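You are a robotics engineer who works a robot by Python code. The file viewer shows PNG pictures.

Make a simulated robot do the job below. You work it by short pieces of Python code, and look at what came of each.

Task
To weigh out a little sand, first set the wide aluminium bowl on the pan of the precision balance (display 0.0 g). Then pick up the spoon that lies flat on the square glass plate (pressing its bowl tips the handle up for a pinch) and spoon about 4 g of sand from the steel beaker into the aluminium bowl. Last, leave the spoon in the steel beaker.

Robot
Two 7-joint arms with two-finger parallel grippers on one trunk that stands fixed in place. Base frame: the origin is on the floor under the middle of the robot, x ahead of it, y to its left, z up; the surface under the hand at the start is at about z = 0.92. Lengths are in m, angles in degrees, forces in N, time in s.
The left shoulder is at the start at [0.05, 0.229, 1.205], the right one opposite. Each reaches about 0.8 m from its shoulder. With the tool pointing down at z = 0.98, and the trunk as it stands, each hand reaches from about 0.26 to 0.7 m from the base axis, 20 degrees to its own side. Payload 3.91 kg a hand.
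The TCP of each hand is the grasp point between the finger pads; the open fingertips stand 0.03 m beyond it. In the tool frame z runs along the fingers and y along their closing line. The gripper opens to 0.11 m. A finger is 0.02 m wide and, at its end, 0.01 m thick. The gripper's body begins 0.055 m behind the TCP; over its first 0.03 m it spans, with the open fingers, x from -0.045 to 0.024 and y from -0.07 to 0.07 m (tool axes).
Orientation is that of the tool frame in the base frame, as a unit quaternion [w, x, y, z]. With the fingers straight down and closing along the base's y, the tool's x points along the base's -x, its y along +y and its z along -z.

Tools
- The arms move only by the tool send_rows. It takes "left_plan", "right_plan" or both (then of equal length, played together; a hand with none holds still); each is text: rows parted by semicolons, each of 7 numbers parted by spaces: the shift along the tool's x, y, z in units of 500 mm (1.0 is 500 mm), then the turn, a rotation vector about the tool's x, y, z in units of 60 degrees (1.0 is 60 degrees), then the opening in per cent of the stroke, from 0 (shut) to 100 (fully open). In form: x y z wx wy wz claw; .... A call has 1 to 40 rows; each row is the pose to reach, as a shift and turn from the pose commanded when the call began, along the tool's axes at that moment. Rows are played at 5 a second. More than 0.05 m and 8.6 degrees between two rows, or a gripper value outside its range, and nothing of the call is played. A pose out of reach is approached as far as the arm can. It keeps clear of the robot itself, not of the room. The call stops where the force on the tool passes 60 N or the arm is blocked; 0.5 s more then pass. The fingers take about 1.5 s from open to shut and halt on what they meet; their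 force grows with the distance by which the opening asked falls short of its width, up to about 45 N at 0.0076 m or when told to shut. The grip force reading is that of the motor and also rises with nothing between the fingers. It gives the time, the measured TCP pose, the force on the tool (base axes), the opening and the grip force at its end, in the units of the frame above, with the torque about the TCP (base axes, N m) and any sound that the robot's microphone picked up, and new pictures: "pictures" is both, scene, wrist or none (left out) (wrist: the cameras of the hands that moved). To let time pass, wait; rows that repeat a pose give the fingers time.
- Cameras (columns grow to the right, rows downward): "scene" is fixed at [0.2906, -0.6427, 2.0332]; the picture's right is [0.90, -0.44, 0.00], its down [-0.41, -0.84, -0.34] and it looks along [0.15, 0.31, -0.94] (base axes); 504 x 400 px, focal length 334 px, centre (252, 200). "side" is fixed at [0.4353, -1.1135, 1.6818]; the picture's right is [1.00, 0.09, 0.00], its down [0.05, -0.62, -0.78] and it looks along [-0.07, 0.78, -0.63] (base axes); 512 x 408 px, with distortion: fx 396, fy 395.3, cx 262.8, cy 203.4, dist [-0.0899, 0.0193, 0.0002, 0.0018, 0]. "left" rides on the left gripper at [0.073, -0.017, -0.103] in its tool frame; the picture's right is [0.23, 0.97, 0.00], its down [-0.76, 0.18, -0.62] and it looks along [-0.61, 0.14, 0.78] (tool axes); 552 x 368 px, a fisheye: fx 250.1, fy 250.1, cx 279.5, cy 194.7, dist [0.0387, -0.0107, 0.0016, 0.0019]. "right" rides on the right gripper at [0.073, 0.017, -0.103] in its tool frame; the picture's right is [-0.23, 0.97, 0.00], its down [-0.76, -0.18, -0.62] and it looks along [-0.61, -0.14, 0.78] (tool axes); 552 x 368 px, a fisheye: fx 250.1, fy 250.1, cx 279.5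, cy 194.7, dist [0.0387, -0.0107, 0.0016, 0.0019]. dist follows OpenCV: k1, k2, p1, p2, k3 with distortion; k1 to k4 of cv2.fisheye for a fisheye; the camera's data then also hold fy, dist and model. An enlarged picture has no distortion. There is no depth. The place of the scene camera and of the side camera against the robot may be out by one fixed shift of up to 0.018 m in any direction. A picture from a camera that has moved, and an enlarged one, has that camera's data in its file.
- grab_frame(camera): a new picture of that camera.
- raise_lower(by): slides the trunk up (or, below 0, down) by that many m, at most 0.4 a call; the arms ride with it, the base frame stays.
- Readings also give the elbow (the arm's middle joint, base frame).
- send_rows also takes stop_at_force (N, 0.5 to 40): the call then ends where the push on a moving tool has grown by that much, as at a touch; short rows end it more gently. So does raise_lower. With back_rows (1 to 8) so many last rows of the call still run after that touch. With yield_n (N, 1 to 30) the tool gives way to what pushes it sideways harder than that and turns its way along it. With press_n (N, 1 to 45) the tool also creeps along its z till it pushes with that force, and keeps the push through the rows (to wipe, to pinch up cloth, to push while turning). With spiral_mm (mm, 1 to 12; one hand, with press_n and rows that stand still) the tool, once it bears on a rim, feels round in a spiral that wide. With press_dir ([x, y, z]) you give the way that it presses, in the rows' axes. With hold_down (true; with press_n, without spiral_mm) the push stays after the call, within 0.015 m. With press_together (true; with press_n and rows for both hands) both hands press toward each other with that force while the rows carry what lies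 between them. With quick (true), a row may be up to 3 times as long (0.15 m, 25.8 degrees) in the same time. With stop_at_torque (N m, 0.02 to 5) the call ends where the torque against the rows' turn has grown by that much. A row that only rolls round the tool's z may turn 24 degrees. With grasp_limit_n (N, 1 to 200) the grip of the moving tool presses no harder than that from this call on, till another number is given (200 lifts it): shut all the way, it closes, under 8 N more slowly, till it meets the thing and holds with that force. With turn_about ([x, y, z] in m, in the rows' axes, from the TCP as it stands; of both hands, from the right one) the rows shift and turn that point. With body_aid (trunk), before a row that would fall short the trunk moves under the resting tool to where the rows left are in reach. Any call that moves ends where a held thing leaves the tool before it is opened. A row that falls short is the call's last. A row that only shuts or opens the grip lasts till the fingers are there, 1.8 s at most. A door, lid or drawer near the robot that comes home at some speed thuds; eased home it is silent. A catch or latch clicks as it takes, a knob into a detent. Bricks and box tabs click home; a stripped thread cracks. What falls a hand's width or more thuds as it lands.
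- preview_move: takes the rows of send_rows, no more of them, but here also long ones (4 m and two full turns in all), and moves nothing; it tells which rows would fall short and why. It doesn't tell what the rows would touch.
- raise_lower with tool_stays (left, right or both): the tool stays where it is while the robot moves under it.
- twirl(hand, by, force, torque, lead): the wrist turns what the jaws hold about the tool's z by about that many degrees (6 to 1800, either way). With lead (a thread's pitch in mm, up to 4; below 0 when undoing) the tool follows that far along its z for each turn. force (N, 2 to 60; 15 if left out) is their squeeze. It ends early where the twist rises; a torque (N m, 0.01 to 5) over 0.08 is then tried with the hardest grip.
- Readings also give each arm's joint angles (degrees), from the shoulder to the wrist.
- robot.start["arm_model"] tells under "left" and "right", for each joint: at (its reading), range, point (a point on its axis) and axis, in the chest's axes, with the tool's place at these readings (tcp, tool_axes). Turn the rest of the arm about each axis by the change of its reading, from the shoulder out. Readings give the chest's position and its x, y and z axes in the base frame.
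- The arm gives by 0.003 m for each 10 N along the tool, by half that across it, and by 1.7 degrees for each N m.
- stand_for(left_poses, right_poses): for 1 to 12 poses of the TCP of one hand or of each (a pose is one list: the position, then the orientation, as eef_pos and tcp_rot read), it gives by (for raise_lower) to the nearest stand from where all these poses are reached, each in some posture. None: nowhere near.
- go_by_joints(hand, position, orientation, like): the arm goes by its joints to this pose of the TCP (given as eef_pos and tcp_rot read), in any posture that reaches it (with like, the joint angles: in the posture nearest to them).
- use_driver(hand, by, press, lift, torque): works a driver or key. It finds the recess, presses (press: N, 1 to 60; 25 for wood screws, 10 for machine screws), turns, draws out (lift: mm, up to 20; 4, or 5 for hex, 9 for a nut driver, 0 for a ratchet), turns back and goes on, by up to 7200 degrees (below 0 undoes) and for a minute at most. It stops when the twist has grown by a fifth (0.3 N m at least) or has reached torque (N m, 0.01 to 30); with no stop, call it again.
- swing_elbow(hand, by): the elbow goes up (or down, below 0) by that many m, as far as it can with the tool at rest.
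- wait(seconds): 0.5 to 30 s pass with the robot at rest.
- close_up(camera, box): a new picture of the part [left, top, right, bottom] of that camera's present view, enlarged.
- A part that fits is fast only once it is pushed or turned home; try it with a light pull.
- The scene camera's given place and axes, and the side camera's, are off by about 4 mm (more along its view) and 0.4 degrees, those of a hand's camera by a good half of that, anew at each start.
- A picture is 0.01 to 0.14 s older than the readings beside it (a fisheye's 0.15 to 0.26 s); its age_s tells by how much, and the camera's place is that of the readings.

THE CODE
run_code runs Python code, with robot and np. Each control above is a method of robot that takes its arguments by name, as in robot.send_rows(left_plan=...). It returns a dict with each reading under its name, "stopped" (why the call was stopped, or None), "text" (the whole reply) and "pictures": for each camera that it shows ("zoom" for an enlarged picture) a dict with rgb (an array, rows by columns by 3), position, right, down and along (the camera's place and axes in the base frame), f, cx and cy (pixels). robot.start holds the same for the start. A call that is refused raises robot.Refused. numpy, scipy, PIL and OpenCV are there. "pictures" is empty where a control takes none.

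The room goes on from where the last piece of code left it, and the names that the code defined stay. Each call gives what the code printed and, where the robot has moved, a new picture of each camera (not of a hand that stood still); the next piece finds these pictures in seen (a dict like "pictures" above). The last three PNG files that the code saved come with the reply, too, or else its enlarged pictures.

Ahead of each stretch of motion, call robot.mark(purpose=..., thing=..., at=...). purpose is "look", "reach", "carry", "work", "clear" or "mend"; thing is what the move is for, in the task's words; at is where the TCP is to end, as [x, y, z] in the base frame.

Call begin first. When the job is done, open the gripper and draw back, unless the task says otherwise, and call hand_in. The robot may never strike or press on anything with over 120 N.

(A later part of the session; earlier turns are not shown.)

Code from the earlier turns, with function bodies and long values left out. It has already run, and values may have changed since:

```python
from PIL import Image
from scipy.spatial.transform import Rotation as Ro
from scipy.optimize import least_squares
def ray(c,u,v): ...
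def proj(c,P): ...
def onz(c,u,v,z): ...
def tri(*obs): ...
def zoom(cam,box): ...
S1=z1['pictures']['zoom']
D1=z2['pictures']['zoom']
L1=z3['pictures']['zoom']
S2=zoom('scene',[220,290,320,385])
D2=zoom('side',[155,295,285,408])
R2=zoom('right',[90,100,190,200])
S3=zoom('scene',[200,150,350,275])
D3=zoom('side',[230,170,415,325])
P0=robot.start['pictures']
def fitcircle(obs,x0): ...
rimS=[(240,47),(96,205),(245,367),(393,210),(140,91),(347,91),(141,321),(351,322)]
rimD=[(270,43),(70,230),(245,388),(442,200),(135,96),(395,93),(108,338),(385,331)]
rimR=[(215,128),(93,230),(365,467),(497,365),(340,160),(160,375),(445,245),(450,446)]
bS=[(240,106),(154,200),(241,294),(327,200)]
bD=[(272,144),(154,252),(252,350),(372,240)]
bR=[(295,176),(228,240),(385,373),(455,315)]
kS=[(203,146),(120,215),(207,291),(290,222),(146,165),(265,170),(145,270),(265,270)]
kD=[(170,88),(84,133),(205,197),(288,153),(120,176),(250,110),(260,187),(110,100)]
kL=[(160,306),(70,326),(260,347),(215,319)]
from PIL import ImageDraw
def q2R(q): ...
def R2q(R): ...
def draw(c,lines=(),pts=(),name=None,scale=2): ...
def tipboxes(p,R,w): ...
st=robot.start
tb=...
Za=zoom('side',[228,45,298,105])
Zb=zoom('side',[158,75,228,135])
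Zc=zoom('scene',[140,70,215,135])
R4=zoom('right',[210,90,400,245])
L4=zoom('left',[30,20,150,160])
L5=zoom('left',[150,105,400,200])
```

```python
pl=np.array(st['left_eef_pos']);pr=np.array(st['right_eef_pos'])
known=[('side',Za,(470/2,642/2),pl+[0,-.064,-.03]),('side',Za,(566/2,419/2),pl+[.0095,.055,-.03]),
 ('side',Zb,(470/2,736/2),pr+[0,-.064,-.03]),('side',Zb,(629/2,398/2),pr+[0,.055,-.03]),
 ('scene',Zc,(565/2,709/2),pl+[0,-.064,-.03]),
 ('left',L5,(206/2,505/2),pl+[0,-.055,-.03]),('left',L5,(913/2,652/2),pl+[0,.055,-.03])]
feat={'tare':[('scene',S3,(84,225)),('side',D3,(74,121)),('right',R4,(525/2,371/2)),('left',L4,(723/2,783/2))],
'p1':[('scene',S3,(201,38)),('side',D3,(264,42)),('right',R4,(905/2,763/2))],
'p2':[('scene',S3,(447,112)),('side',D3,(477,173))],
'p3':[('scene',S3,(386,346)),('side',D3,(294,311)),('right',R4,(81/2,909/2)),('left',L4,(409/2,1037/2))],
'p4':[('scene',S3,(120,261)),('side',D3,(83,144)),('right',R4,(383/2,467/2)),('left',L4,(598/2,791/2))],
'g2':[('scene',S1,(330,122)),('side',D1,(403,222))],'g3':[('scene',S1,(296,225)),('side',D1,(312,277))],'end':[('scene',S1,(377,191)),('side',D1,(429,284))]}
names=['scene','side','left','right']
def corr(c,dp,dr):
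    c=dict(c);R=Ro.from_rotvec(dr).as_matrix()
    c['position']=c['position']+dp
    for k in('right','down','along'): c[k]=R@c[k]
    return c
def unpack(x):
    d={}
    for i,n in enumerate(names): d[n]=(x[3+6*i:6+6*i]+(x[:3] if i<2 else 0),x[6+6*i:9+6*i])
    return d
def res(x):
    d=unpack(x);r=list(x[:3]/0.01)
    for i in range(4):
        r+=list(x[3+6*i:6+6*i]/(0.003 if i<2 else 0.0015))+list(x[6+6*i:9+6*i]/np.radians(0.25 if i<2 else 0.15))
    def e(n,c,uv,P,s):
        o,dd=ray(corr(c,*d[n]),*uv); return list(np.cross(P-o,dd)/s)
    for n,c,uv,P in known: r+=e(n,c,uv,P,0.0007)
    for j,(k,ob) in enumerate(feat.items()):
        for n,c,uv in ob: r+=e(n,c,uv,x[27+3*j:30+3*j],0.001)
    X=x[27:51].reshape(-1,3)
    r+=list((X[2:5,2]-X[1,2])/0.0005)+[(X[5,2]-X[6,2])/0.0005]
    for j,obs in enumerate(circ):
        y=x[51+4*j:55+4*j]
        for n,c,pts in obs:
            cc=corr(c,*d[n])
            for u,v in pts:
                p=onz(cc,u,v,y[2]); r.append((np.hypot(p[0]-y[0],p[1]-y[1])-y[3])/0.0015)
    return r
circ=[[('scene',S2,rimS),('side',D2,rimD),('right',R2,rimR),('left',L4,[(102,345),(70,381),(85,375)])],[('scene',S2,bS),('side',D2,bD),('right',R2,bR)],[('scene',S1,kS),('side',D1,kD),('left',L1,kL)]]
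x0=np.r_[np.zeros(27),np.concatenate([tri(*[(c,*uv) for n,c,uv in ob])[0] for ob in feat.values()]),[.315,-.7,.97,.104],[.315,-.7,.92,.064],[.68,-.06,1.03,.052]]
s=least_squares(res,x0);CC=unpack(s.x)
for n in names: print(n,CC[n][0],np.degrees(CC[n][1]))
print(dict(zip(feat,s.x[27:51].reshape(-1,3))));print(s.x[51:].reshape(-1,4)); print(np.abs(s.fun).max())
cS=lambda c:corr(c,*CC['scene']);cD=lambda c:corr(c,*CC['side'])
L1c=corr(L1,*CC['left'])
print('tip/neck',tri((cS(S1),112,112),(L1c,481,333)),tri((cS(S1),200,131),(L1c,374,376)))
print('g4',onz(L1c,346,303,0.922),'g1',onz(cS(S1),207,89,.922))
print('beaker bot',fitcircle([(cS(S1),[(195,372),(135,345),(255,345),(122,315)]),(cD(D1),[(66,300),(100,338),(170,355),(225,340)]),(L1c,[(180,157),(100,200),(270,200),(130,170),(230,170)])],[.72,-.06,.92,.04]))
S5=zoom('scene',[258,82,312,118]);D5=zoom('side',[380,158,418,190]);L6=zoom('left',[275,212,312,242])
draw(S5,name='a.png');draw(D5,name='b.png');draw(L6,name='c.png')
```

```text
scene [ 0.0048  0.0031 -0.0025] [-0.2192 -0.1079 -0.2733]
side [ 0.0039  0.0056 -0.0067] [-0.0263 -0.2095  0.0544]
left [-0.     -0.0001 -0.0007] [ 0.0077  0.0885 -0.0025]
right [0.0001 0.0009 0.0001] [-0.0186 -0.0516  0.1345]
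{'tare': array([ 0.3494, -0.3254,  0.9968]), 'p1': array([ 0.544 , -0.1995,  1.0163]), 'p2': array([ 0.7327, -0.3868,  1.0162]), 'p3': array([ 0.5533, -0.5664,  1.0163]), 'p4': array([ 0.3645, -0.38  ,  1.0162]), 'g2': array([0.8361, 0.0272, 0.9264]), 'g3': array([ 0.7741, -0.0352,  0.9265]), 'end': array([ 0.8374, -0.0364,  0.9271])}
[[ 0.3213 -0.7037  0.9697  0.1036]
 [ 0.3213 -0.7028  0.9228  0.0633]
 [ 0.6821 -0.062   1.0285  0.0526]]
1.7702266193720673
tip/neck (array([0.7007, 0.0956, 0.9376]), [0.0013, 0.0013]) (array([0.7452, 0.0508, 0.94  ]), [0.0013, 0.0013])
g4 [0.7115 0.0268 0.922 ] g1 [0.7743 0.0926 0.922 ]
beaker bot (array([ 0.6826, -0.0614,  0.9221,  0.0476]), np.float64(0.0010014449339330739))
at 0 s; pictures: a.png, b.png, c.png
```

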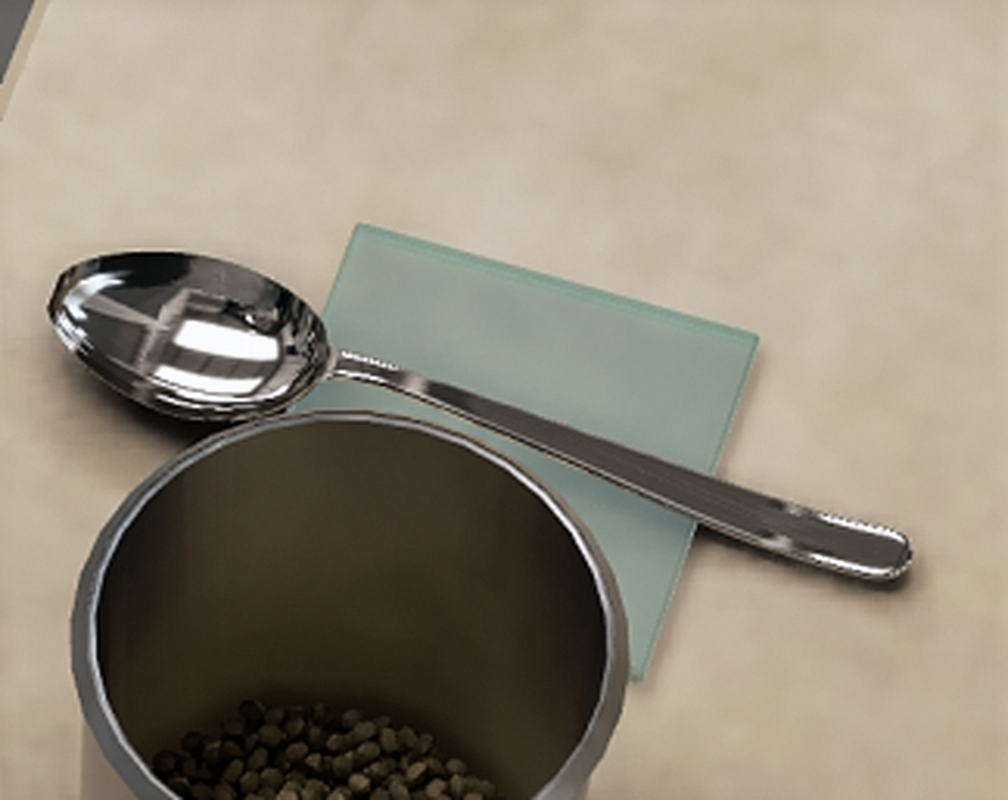

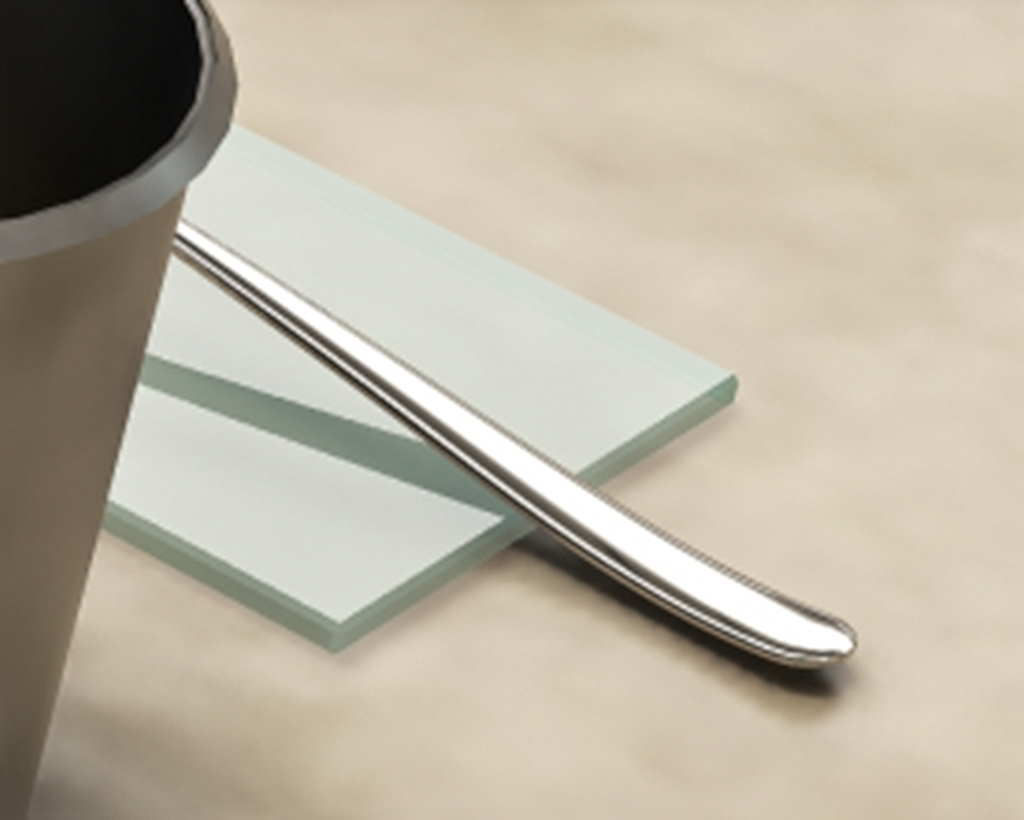

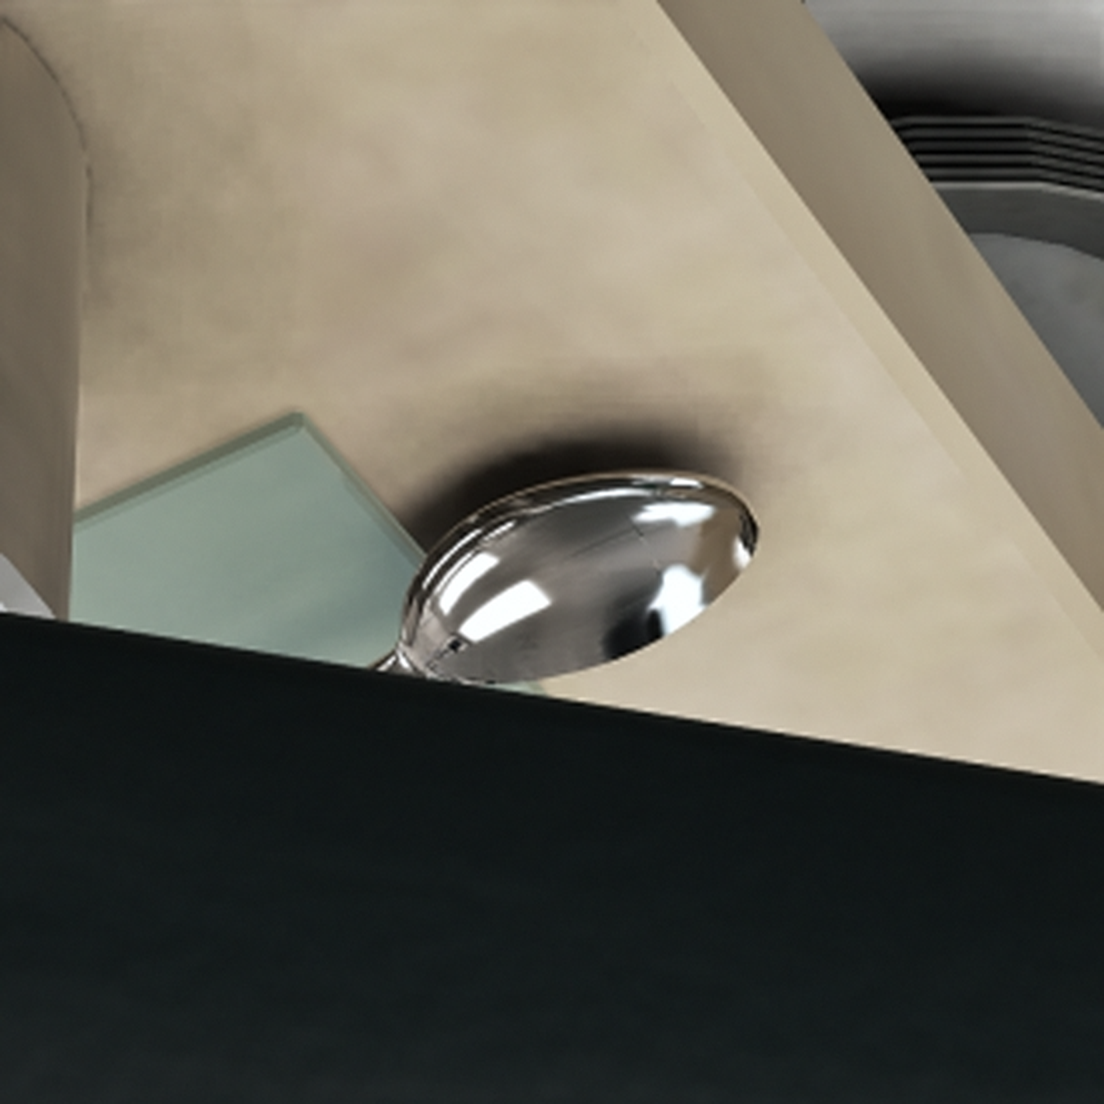

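```python
S5c=cS(S5);D5c=cD(D5);L6c=corr(L6,*CC['left'])
tipW=tri((S5c,25,148),(L6c,378,261));neckW=tri((S5c,166,181),(L6c,200,329));endW=tri((S5c,456,279),(D5c,426,327))
print(tipW,neckW,endW)
tipW=tipW[0];endW=endW[0]
aS=endW-tipW;aS[2]=0;aS/=np.linalg.norm(aS);Z=np.array([0,0,1.]);nS=np.cross(Z,aS)
print(aS,np.degrees(np.arctan2(aS[1],aS[0])))
def onplane(c,u,v,p0,n):
    o,d=ray(c,u,v);return o+d*((p0-o)@n)/(d@n)
for c,pts in[(S5c,[(50,296),(332,362),(370,368),(420,385),(500,416),(600,459),(707,502),(790,531),(870,551),(912,558)]),(D5c,[(180,232),(300,315),(420,400),(550,492),(700,585),(790,630),(852,654)])]:
    for u,v in pts:
        p=onplane(c,u/2,v/2,tipW,nS);print((u,v),round((p-tipW)@aS,4),p)
def Rtool(yaw,tilt,roll=0):
    # yaw: heading of the fingers; tilt from straight down toward that heading; roll about tool z
    R0=np.diag([-1.,1,-1])
    return Ro.from_euler('z',yaw,degrees=True).as_matrix()@Ro.from_euler('y',-tilt,degrees=True).as_matrix()@R0@Ro.from_euler('z',roll,degrees=True).as_matrix()
print(Rtool(0,45))
yawS=np.degrees(np.arctan2(aS[1],aS[0]))
for sdist in(0.08,0.095,0.11):
  for tilt in(35,45,55,65):
    out=[]
    for roll in(0,180):
        R=Rtool(yawS,tilt,roll);g=tipW+aS*sdist;g[2]=0.943
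        p=g-R[:,2]*0.02
        r=robot.stand_for(left_poses=[list(map(float,p))+R2q(R)])
        out.append(r.get('by'))
    w=p-0.19*R[:,2]
    print(sdist,tilt,out,round(np.hypot(w[0]-.05,w[1]-.229),3),round(w[2],3))
print(r)
```

```text
(array([0.7012, 0.0951, 0.9389]), [0.0012, 0.0012]) (array([0.7449, 0.0511, 0.9395]), [0.0013, 0.0013]) (array([ 0.8376, -0.0361,  0.9263]), [0.0003, 0.0003])
[ 0.7208 -0.6931  0.    ] -43.87776546449746
(50, 296) 0.0 [0.7012 0.095  0.937 ]
(332, 362) 0.0617 [0.7456 0.0523 0.9398]
(370, 368) 0.0698 [0.7515 0.0467 0.9411]
(420, 385) 0.0808 [0.7594 0.0391 0.9399]
(500, 416) 0.0985 [0.7721 0.0268 0.9367]
(600, 459) 0.1207 [0.7882 0.0114 0.9313]
(707, 502) 0.1446 [ 0.8054 -0.0052  0.9265]
(790, 531) 0.1629 [ 0.8186 -0.0179  0.9242]
(870, 551) 0.1802 [ 0.831  -0.0298  0.9246]
(912, 558) 0.189 [ 0.8374 -0.036   0.926 ]
(180, 232) 0.0844 [0.762  0.0365 0.9384]
(300, 315) 0.1041 [0.7762 0.0229 0.9351]
(420, 400) 0.1236 [0.7902 0.0094 0.9316]
(550, 492) 0.1443 [ 0.8052 -0.005   0.9279]
(700, 585) 0.1674 [ 0.8219 -0.021   0.9255]
(790, 630) 0.1807 [ 0.8314 -0.0302  0.9256]
(852, 654) 0.1895 [ 0.8377 -0.0363  0.9266]
[[-0.7071  0.      0.7071]
 [ 0.      1.      0.    ]
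 [-0.7071  0.     -0.7071]]
0.08 35 [None, None] 0.631 1.115
0.08 45 [None, None] 0.608 1.091
0.08 55 [None, None] 0.589 1.063
0.08 65 [-0.1, -0.1] 0.575 1.032
0.095 35 [None, None] 0.643 1.115
0.095 45 [None, None] 0.62 1.091
0.095 55 [None, None] 0.601 1.063
0.095 65 [None, None] 0.586 1.032
0.11 35 [None, None] 0.656 1.115
0.11 45 [None, None] 0.633 1.091
0.11 55 [None, None] 0.613 1.063
0.11 65 [None, None] 0.598 1.032
{'stopped': None, 'text': 'by: None', 'by': None, 'pictures': {}}
at 0 s; pictures: scene, side
```

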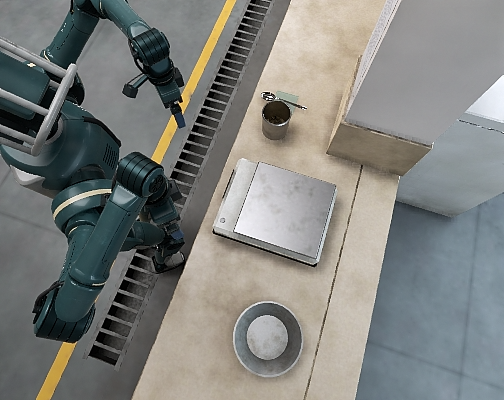

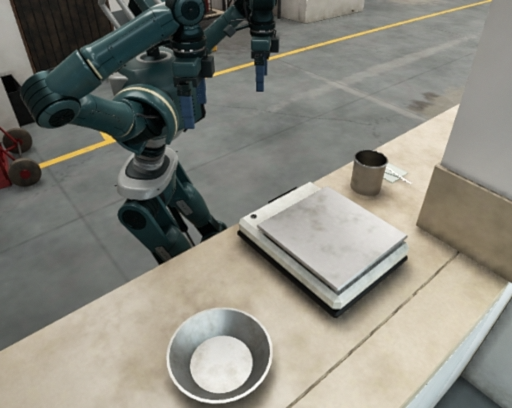

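```python
AM=robot.start['arm_model']
def fk(h,q,full=False):
    m=AM[h];R=np.eye(3);t=np.zeros(3);pts=[];axs=[]
    for i in range(7):
        p=np.array(m['point'][i]);a=np.array(m['axis'][i]);a=a/np.linalg.norm(a)
        pts.append(R@p+t);axs.append(R@a)
        Ri=Ro.from_rotvec(a*np.radians(q[i]-m['at'][i])).as_matrix()
        t=t+R@(p-Ri@p);R=R@Ri
    P=R@np.array(m['tcp'])+t;RR=R@np.array(m['tool_axes']).T
    return (P,RR,pts,axs) if full else (P,RR)
def ik(h,p,R,q0,cz=1.205,it=60):
    q=np.array(q0,float);rg=np.array(AM[h]['range']);p=np.array(p)-[0,0,cz]
    for _ in range(it):
        P,RR,pts,axs=fk(h,q,True)
        e=np.r_[p-P,0.3*Ro.from_matrix(R@RR.T).as_rotvec()]
        if np.linalg.norm(e)<2e-4:break
        J=np.array([np.r_[np.cross(a,P-b),0.3*a] for a,b in zip(axs,pts)]).T
        dq=J.T@np.linalg.solve(J@J.T+1e-4*np.eye(6),e)
        blk=((q<=rg[:,0]+2)&(dq<0))|((q>=rg[:,1]-2)&(dq>0))
        if blk.any():
            J[:,blk]=0;dq=J.T@np.linalg.solve(J@J.T+1e-4*np.eye(6),e)
        dq*=min(1,0.2/np.abs(dq).max())
        q=np.clip(q+np.degrees(dq),rg[:,0]+2,rg[:,1]-2)
    return q,np.linalg.norm(e),pts[3]+[0,0,cz]
CMD={h:[np.array(st[h+'_eef_pos']),q2R(st[h+'_tcp_rot']),0.11] for h in('left','right')}
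LAST=[st]
def rows(h,poses):
    p0,R0,_=CMD[h];out=[]
    for p,R,w in poses:
        d=R0.T@(p-p0)/0.5;rv=np.degrees(Ro.from_matrix(R0.T@R).as_rotvec())/60
        out.append(' '.join('%.5f'%x for x in[*d,*rv,np.clip(w/0.11*100,0,100)]))
    return '; '.join(out)
def prev(left=None,right=None):
    a={}
    if left is not None:a['left_plan']=rows('left',left)
    if right is not None:a['right_plan']=rows('right',right)
    return robot.preview_move(**a)['text']
for sdist,tilt in[(0.08,45),(0.08,50),(0.08,55),(0.085,60),(0.095,55),(0.095,65),(0.11,65)]:
    R=Rtool(yawS,tilt,0);g=tipW+aS*sdist;g[2]=0.943
    p=g-R[:,2]*0.02;w=p-0.19*R[:,2];p[2]+=1.205-w[2]
    print(sdist,tilt,round(np.hypot(w[0]-.05,w[1]-.229),3),prev(left=[(p,R,0.03)]))
```

```text
0.08 45 0.608 left hand would fall short: row 1 (row 1: joint 7 at its end (1 is at the shoulder); short by 0.084 m and 11.0 degrees; another posture of the arm reaches the last pose; with body_aid the robot looks for a place from which the rows are in reach)
0.08 50 0.598 left hand would fall short: row 1 (row 1: joint 7 at its end (1 is at the shoulder); short by 0.076 m and 11.0 degrees; another posture of the arm reaches the last pose; with body_aid the robot looks for a place from which the rows are in reach)
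0.08 55 0.589 left hand would fall short: row 1 (row 1: joint 7 at its end (1 is at the shoulder); short by 0.068 m and 11.0 degrees; another posture of the arm reaches the last pose; with body_aid the robot looks for a place from which the rows are in reach)
0.085 60 0.585 left hand would fall short: row 1 (row 1: joint 7 at its end (1 is at the shoulder); short by 0.064 m and 10.0 degrees; another posture of the arm reaches the last pose; with body_aid the robot looks for a place from which the rows are in reach)
0.095 55 0.601 left hand would fall short: row 1 (row 1: joint 7 at its end (1 is at the shoulder); short by 0.075 m and 11.0 degrees; another posture of the arm reaches the last pose; with body_aid the robot looks for a place from which the rows are in reach)
0.095 65 0.586 left hand would fall short: row 1 (row 1: joint 7 at its end (1 is at the shoulder); short by 0.062 m and 11.0 degrees; another posture of the arm reaches the last pose; with body_aid the robot looks for a place from which the rows are in reach)
0.11 65 0.598 left hand would fall short: row 1 (row 1: joint 7 at its end (1 is at the shoulder); short by 0.068 m and 12.0 degrees; another posture of the arm reaches the last pose; with body_aid the robot looks for a place from which the rows are in reach)
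at 0 s; pictures: scene, side
```

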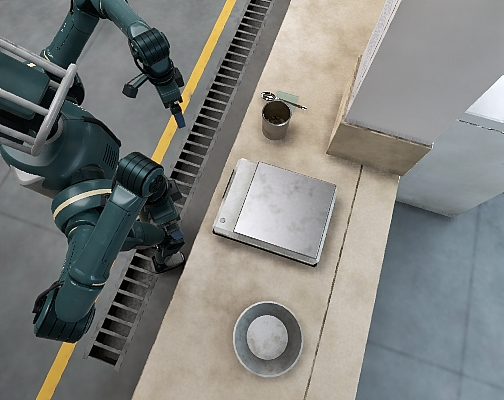

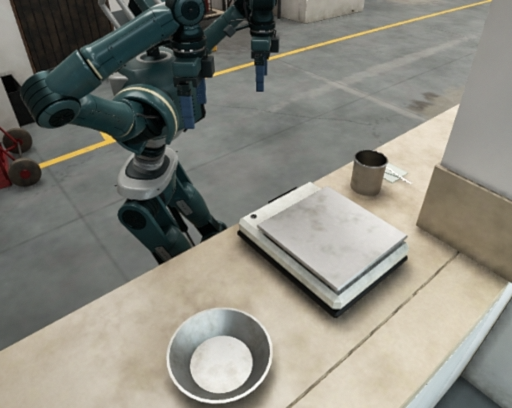

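```python
BK=np.array([0.6823,-0.0618]);BW=np.array([0.3213,-0.7035]);PAN=np.array([0.5486,-0.3832])
S6=cS(zoom('scene',[255,98,298,141]))
def circle(c,r,z,n=60): return [np.array([c[0]+r*np.cos(a),c[1]+r*np.sin(a),z]) for a in np.linspace(0,2*np.pi,n)]
draw(S6,[circle(BK,0.046,z) for z in(0.925,0.945,1.03)],name='a.png')
from scipy.spatial.transform import Slerp
from scipy.interpolate import PchipInterpolator
def resample(f,ds=0.04,da=7.5,ease=True,nmin=1):
    # f(t) -> (p,R,w); rows evenly spaced in effort, eased at both ends
    T=np.linspace(0,1,201);X=[f(t) for t in T]
    c=np.r_[0,np.cumsum([max(np.linalg.norm(b[0]-a[0])/ds,np.degrees(Ro.from_matrix(a[1].T@b[1]).magnitude())/da,1e-6) for a,b in zip(X,X[1:])])]
    n=max(nmin,int(np.ceil(c[-1]+(1.6 if ease else 0))))
    v=np.ones(n)
    if ease and n>=4: v[[0,-1]]=0.4;v[[1,-2]]=0.8
    return [f(t) for t in np.interp(np.cumsum(v)/v.sum()*c[-1],c,T)]
def simq(h,poses,q=None,cz=None,every=3):
    q=LAST[0][h+'_joint angles'] if q is None else q; cz=LAST[0]['chest position'][2] if cz is None else cz
    for i,(p,R,w) in enumerate(poses):
        q,e,el=ik(h,p,R,q,cz)
        if i%every==0 or i==len(poses)-1 or e>1e-3: print(i,np.round(p,3),np.round(q),round(e,4),np.round(el,2))
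    return q
hb=-30;ub=np.array([np.cos(np.radians(hb)),np.sin(np.radians(hb)),0])
Rb=Rtool(hb,37,90);print(Rb)
rimP=np.r_[BW,0.9695]-ub*0.1008
gB=rimP-Rb[:,2]*0.002
preB=gB-Rb[:,2]*0.065
p0,R0,_=CMD['right']
def f(t):
    R=Rtool(hb,37*t,-30+120*t)
    c=preB-Rb[:,2]*0.10+[0.03,0.02,0.05]
    return ((1-t)**2*p0+2*t*(1-t)*c+t*t*preB,R,0.11+(0.032-0.11)*t)
print(np.abs(f(0)[1]-R0).max())
pathB=resample(f,ds=0.04)
q=simq('right',pathB+[(gB,Rb,0.032)])
print(prev(right=pathB+[(gB,Rb,0.032),(gB+[0,0,.13],Rb,0.032),(gB+np.r_[PAN-BW,.13],Rb,0.032),(gB+np.r_[PAN-BW,.095],Rb,0.032)]))
```

```text
[[ 0.5     0.6916  0.5212]
 [ 0.866  -0.3993 -0.3009]
 [-0.      0.6018 -0.7986]]
7.437084071668725e-18
0 [ 0.229 -0.358  1.315] [  26.  124.   17.  113.  -40.  113. -147.] 0.0 [-0.01 -0.48  1.37]
3 [ 0.214 -0.427  1.262] [  54.  117.  -13.  120.  -56.  113. -137.] 0.0 [-0.05 -0.51  1.3 ]
6 [ 0.202 -0.491  1.207] [  72.  127.  -41.  123.  -69.  101. -133.] 0.0 [-0.11 -0.49  1.27]
9 [ 0.195 -0.544  1.154] [  78.  134.  -59.  124.  -78.   85. -123.] 0.0 [-0.15 -0.46  1.26]
12 [ 0.193 -0.586  1.104] [  82.  138.  -74.  122.  -87.   71. -109.] 0.0 [-0.16 -0.45  1.24]
15 [ 0.195 -0.617  1.056] [ 87. 139. -87. 119. -94.  58. -93.] 0.0 [-0.17 -0.45  1.22]
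18 [ 0.199 -0.633  1.023] [  91.  139.  -96.  117. -100.   49.  -79.] 0.0 [-0.17 -0.45  1.2 ]
19 [ 0.233 -0.652  0.971] [  94.  130. -106.  110. -106.   42.  -75.] 0.0001 [-0.14 -0.48  1.19]
every row is in reach
at 0 s; pictures: scene, side, a.png
```

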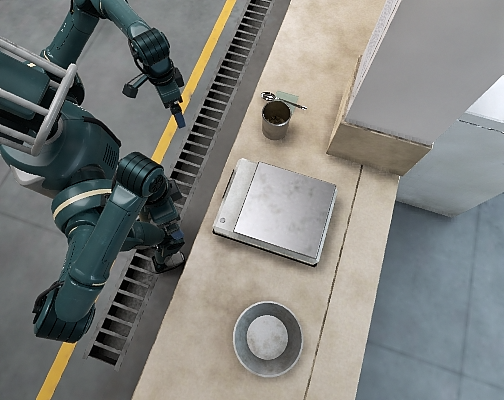

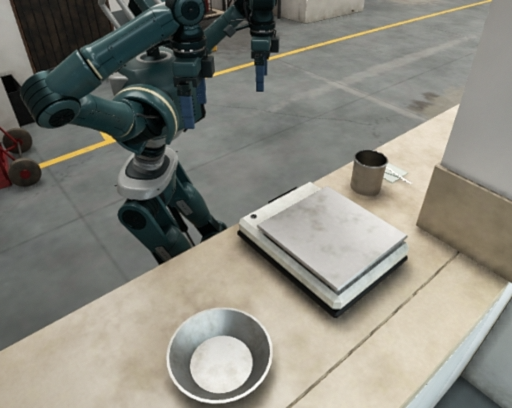

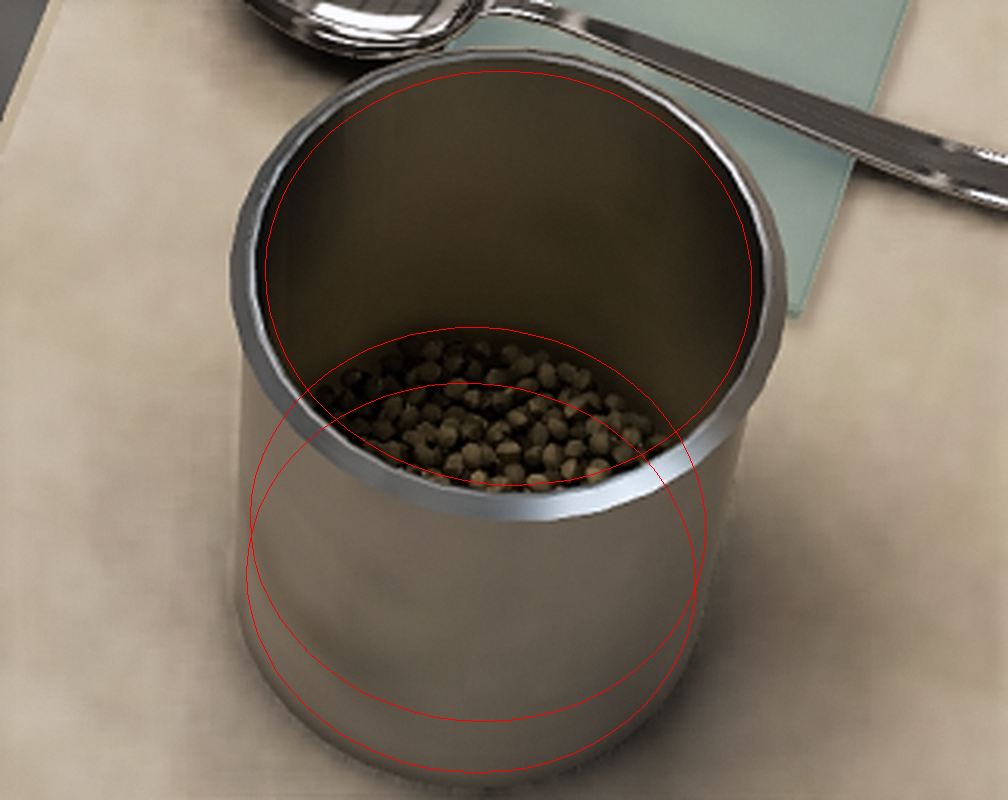

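```python
def pose(h,r=None):
    r=r or LAST[0];return np.array(r[h+'_eef_pos']),q2R(r[h+'_tcp_rot'])
def report(r,hs):
    print('t',r['t'],'stopped',r['stopped'],'chest',r.get('chest position'),{k:v for k,v in r.items() if k not in st and k!='pictures'})
    for h in hs:
        p,R=pose(h,r)
        print(h,'p',p,'err mm',np.round((p-CMD[h][0])*1000,1),'deg',np.round(np.degrees(Ro.from_matrix(R@CMD[h][1].T).as_rotvec()),2),'F',r[h+'_force'],'T',r[h+'_ft_torque'],'w',r[h+'_width'],'gf',r[h+'_grip_force'],'q',r[h+'_joint angles'],'el',r[h+'_elbow'])
def go(left=None,right=None,**kw):
    a={};hs={}
    for h,P in(('left',left),('right',right)):
        if P is not None:a[h+'_plan']=rows(h,P);hs[h]=P
    r=robot.send_rows(**a,**kw);LAST[0]=r
    for h,P in hs.items(): CMD[h]=[np.array(P[-1][0]),np.array(P[-1][1]),P[-1][2]]
    report(r,hs)
    for h in hs:
        p,R=pose(h)
        if r['stopped'] or np.linalg.norm(p-CMD[h][0])>0.004:
            CMD[h][0]=p;CMD[h][1]=R;print('resynced',h)
    return r
def mark(purpose,thing,at): robot.mark(purpose=purpose,thing=thing,at=[float(x) for x in at])
mark('reach','wide aluminium bowl',gB)
r=go(right=pathB)
print(r['text'])
Rz=zoom('right',[150,60,420,260])
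prof=[np.r_[BW,0.9697]-ub*0.1036,np.r_[BW,0.921]-ub*0.0665]
draw(Rz,[circle(BW,0.1036,0.9697),circle(BW,0.0633,0.9228),prof]+tipboxes(gB,Rb,0.032),[gB],name='a.png')
```

```text
t 4.6 stopped None chest [-0.0003, -0.0003, 1.2053] {"right joints allow a turn about the tool's z of": [260.0, -90.0]}
right p [ 0.1994 -0.6311  1.0225] err mm [ 0.3  1.8 -0.5] deg [0.05 0.06 0.21] F [0.0, 0.4, -0.1] T [0.0, -0.01, 0.02] w 0.0311 gf 0.1 q [83.7, 138.8, -94.7, 117.7, -97.4, 43.6, -77.7] el [-0.1698, -0.4494, 1.2249]
t: 4.6
left_eef_pos: [0.347, -0.0555, 1.2834]
left_tcp_rot: [0.0, 0.0, 1.0, 0.0]
left_force: [-0.8, -0.3, 0.4]
left_ft_torque: [0.02, -0.02, 0.0]
left_width: 0.1102
left_grip_force: 0.0
left_joint angles: [130.4, 4.1, -88.0, 80.5, -50.5, 100.3, -99.2]
left_elbow: [0.2864, 0.2312, 1.4054]
right_eef_pos: [0.1994, -0.6311, 1.0225]
right_tcp_rot: [0.274, 0.821, 0.476, 0.159]
right_force: [0.0, 0.4, -0.1]
right_ft_torque: [0.0, -0.01, 0.02]
right_width: 0.0311
right_grip_force: 0.1
right_joint angles: [83.7, 138.8, -94.7, 117.7, -97.4, 43.6, -77.7]
right_elbow: [-0.1698, -0.4494, 1.2249]
right joints allow a turn about the tool's z of: [260.0, -90.0]
trunk travel left (down, up): [-0.425, 0.078]
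chest position: [-0.0003, -0.0003, 1.2053]
chest axes: [[1.0, 0.0, 0.0], [0.0, 1.0, 0.0001], [0.0, -0.0001, 1.0]]
at 5 s; pictures: scene, right, side, a.png
```

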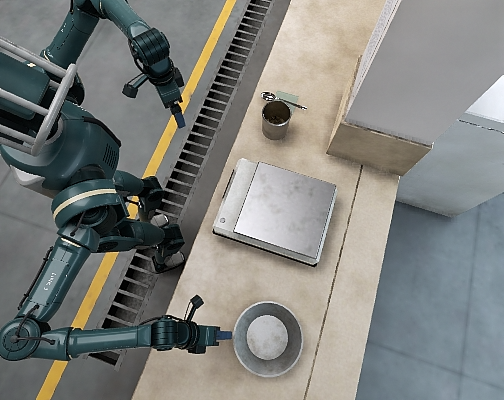

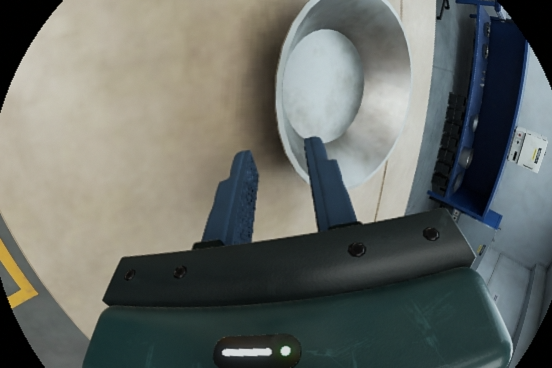

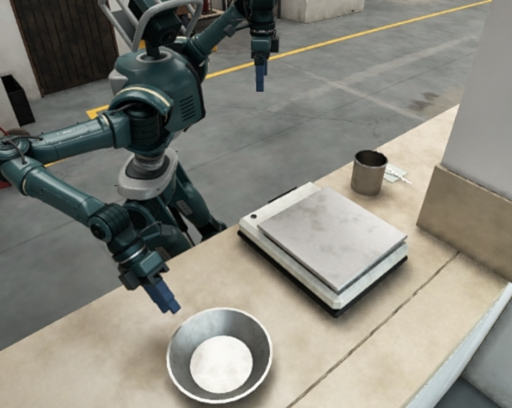

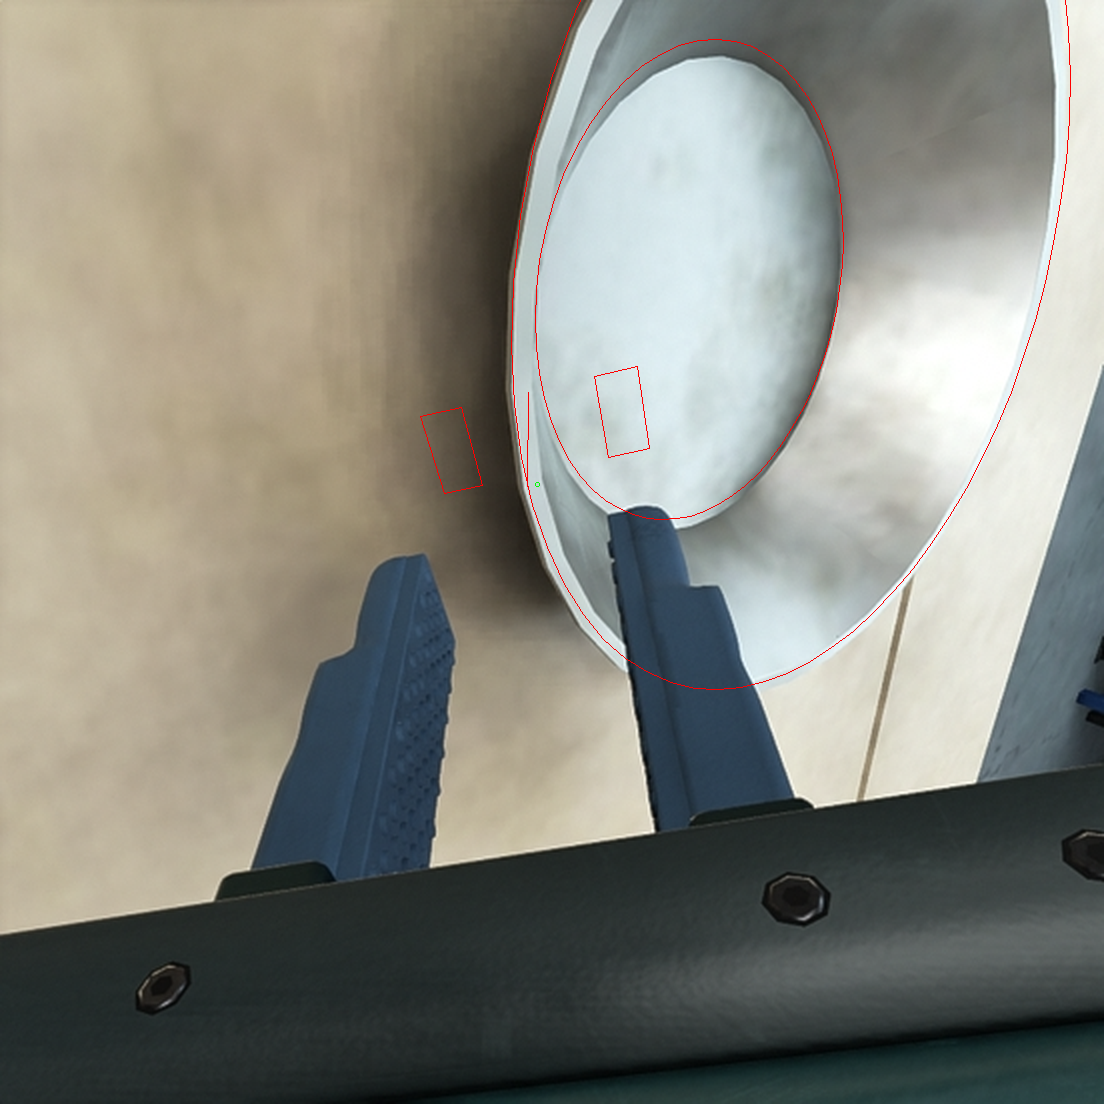

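```python
def line(h,p1,R1=None,w1=None,start=None,**kw):
    p0,R0,w0=start if start is not None else CMD[h]
    R1=R0 if R1 is None else R1;w1=w0 if w1 is None else w1
    rv=Ro.from_matrix(R1@R0.T).as_rotvec()
    return resample(lambda t:(p0+(p1-p0)*t,Ro.from_rotvec(rv*t).as_matrix()@R0,w0+(w1-w0)*t),**kw)
gB=gB+np.array([-0.002,-0.001,0.0])
P=line('right',gB,ds=0.018)
P+=[(gB,Rb,0.0)]
r=go(right=P,grasp_limit_n=35)
a=zoom('side',[130,275,285,408])
```

```text
t 7.5 stopped None chest [-0.0004, 0.0001, 1.2058] {"right joints allow a turn about the tool's z of": [270.0, -100.0]}
right p [ 0.232  -0.6537  0.9748] err mm [ 1.  -0.2  3.7] deg [ 0.01 -0.59  0.06] F [0.9, -1.7, 4.2] T [0.07, -0.24, -0.05] w 0.0025 gf 44.4 q [86.7, 129.5, -104.3, 109.5, -103.7, 36.7, -73.7] el [-0.131, -0.4813, 1.213]
at 8 s; pictures: scene, right, side, 060_zoom.png
```

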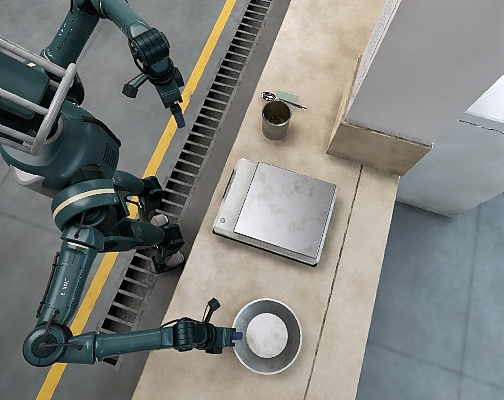

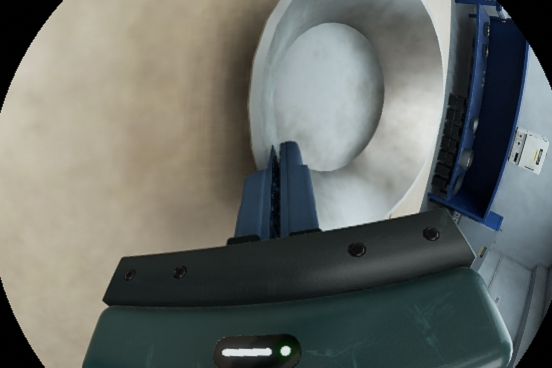

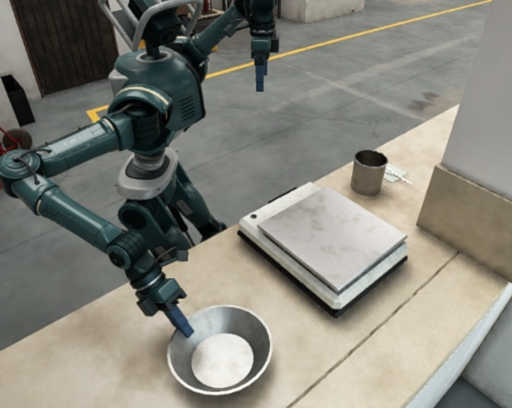

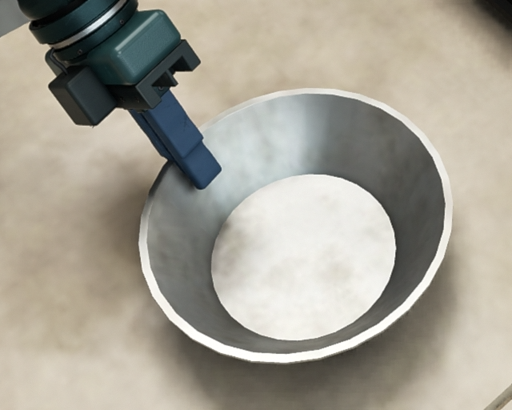

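```python
D7=cD(a);S7=cS(zoom('scene',[220,290,320,385]));R7=zoom('right',[235,0,455,215])
draw(S7,name='a.png');draw(D7,name='b.png');draw(R7,name='c.png')
```

```text
at 8 s; pictures: a.png, b.png, c.png
```

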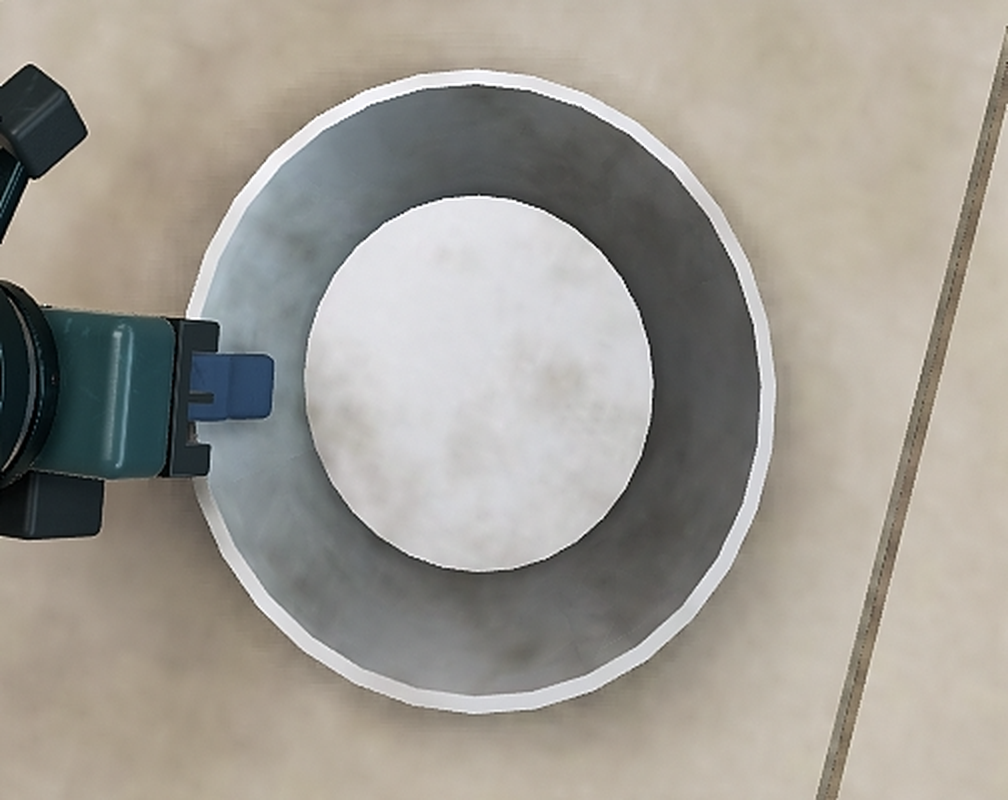

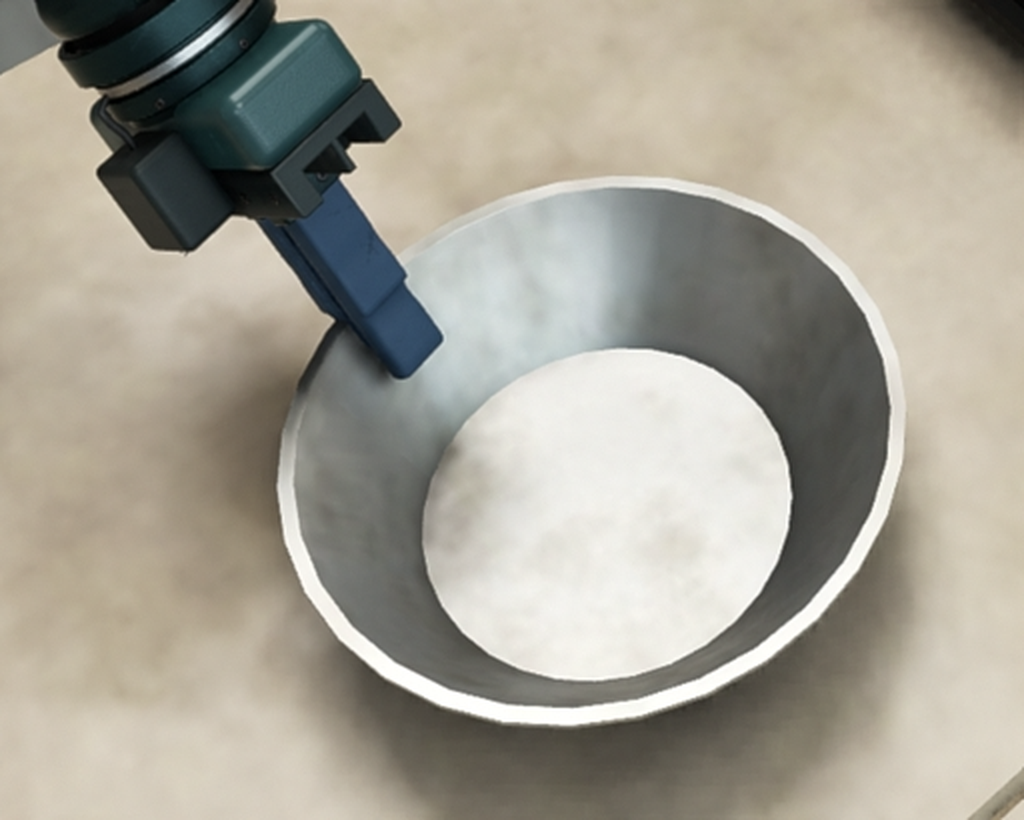

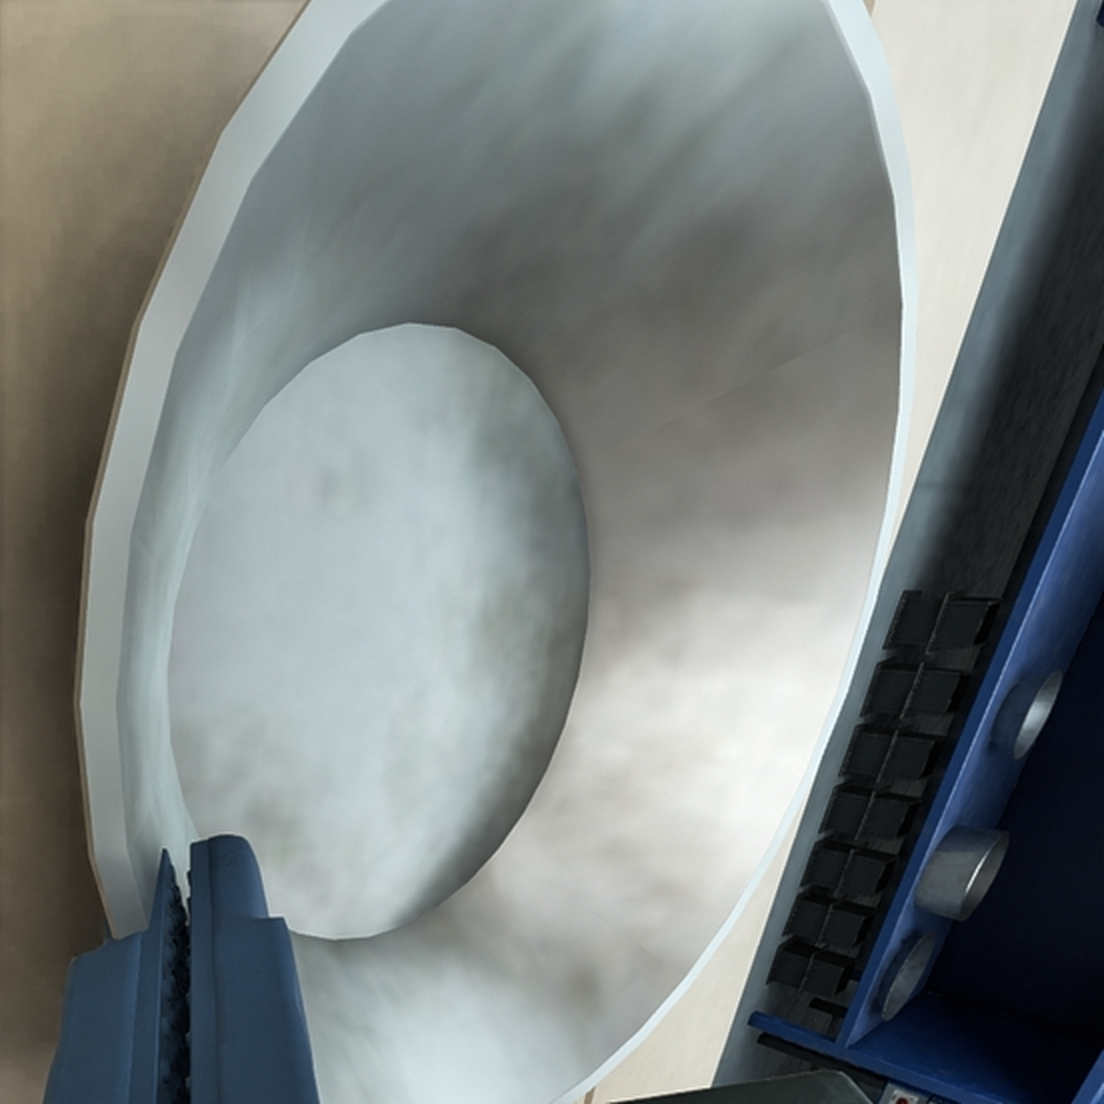

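```python
def fitbowl(obs,x0):
    def f(x):
        n=Ro.from_rotvec([x[3],x[4],0]).as_matrix()[:,2];r=[]
        for c,hh,rad,pts in obs:
            c0=x[:3]+n*hh
            for u,v in pts:
                p=onplane(c,u/2,v/2,c0,n);o,d=ray(c,u/2,v/2);r.append((np.linalg.norm(p-c0)-rad)*abs(d@n)**.5)
        return r
    s=least_squares(f,x0);return s.x,np.abs(s.fun).max()
x,e=fitbowl([(S7,.0487,.1036,[(478,69),(776,392),(478,714),(270,152),(685,160),(688,625),(262,612)]),(S7,.0018,.0633,[(478,195),(304,382),(654,385),(478,572)]),
(D7,.0487,.1036,[(630,176),(906,420),(570,726),(277,485),(830,250),(340,640),(820,615)]),(D7,.0018,.0633,[(625,348),(422,525),(590,680),(792,495)]),
(R7,.0487,.1036,[(222,135),(92,525),(95,865),(917,320),(850,690),(680,1000)]),(R7,.0018,.0633,[(410,323),(590,580),(335,940),(168,690)])],[.32,-.7,.92,0,0])
print(x[:3],np.degrees(x[3:]),e)
pm,Rm=pose('right')
Rtilt=Ro.from_rotvec([x[3],x[4],0]).as_matrix()
bowl_in_tool=Rm.T@(x[:3]-pm)
Rplace=Ro.from_euler('z',15,degrees=True).as_matrix()@Rtilt.T@Rm
pplace=np.r_[PAN,1.0163]-Rplace@bowl_in_tool
print(pplace,Rplace)
def spline(keys,**kw):
    # keys: list of (p,R,w); smooth path through them
    R0=keys[0][1];t=np.r_[0,np.cumsum([max(np.linalg.norm(b[0]-a[0]),0.25*Ro.from_matrix(a[1].T@b[1]).magnitude(),1e-3) for a,b in zip(keys,keys[1:])])];t/=t[-1]
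    from scipy.spatial.transform import RotationSpline
    fp=PchipInterpolator(t,[k[0] for k in keys]);fw=PchipInterpolator(t,[k[2] for k in keys]);sl=Slerp(t,Ro.from_matrix([k[1] for k in keys]))
    return resample(lambda u:(fp(u),sl(min(max(u,0),1)).as_matrix(),float(fw(u))),**kw)
def mixR(Ra,Rb_,t): return Ro.from_rotvec(Ro.from_matrix(Rb_@Ra.T).as_rotvec()*t).as_matrix()@Ra
dv=pplace-gB;dv[2]=0
keys=[(gB,Rb,0),(gB+dv*0.03+[0,0,.06],mixR(Rb,Rplace,.15),0),(gB+dv*0.25+[0,0,.135],mixR(Rb,Rplace,.4),0),(pplace-dv*0.15+[0,0,.045],mixR(Rb,Rplace,.95),0),(pplace+[0,0,.012],Rplace,0)]
pathC=spline(keys,ds=0.03)
print(len(pathC),prev(right=pathC))
```

```text
[ 0.3222 -0.6974  0.9269] [-4.0102 -1.7991] 0.0019509856356836016
[ 0.4526 -0.3673  1.0699] [[ 0.2592  0.7939  0.55  ]
 [ 0.9645 -0.2424 -0.1047]
 [ 0.0502  0.5576 -0.8286]]
17 every row is in reach
at 8 s; pictures: scene, side
```

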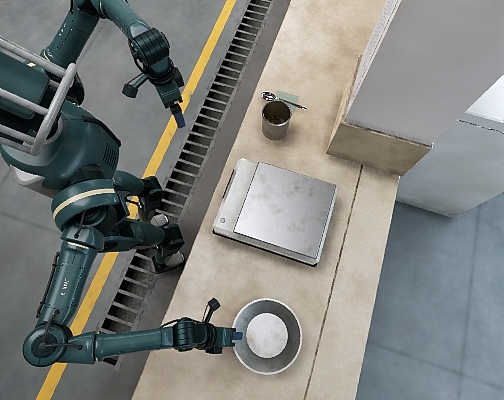

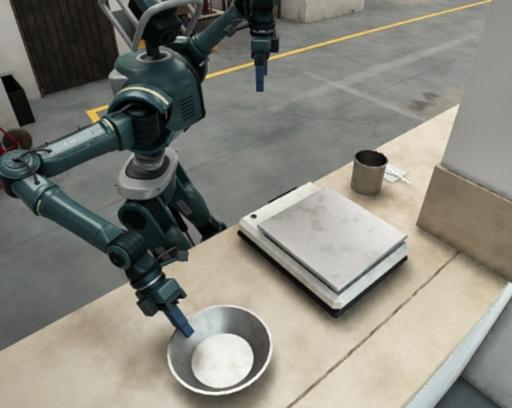

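```python
mark('carry','wide aluminium bowl',pplace)
r=go(right=pathC)
pm,Rm=pose('right');b=pm+Rm@bowl_in_tool;print(b)
Dz=cD(zoom('side',[230,150,415,305]));Rz=zoom('right',[235,0,455,215])
cs=[circle(b,0.1036,b[2]+.0487),circle(b,0.0633,b[2]+.0018)]
draw(Dz,cs,name='a.png');draw(Rz,cs,name='b.png',scale=1)
```

```text
t 9.2 stopped stopped in row 7 (right hand): the held thing left the tool; the commanded pose is now the measured one chest [-0.0002, -0.0002, 1.2055] {"right joints allow a turn about the tool's z of": [240.0, -100.0], 'stopped in row 7 (right hand)': 'the held thing left the tool; the commanded pose is now the measured one'}
right p [ 0.2877 -0.5789  1.1047] err mm [-164.9 -211.6   22.8] deg [-2.34 -1.18 -8.97] F [0.4, 0.0, 0.8] T [-0.01, 0.03, -0.01] w 0.0 gf 27.9 q [82.2, 125.4, -75.7, 119.8, -94.0, 60.5, -67.7] el [-0.1107, -0.4915, 1.2303]
resynced right
[ 0.381  -0.6118  1.054 ]
at 9 s; pictures: scene, right, side, a.png, b.png
```

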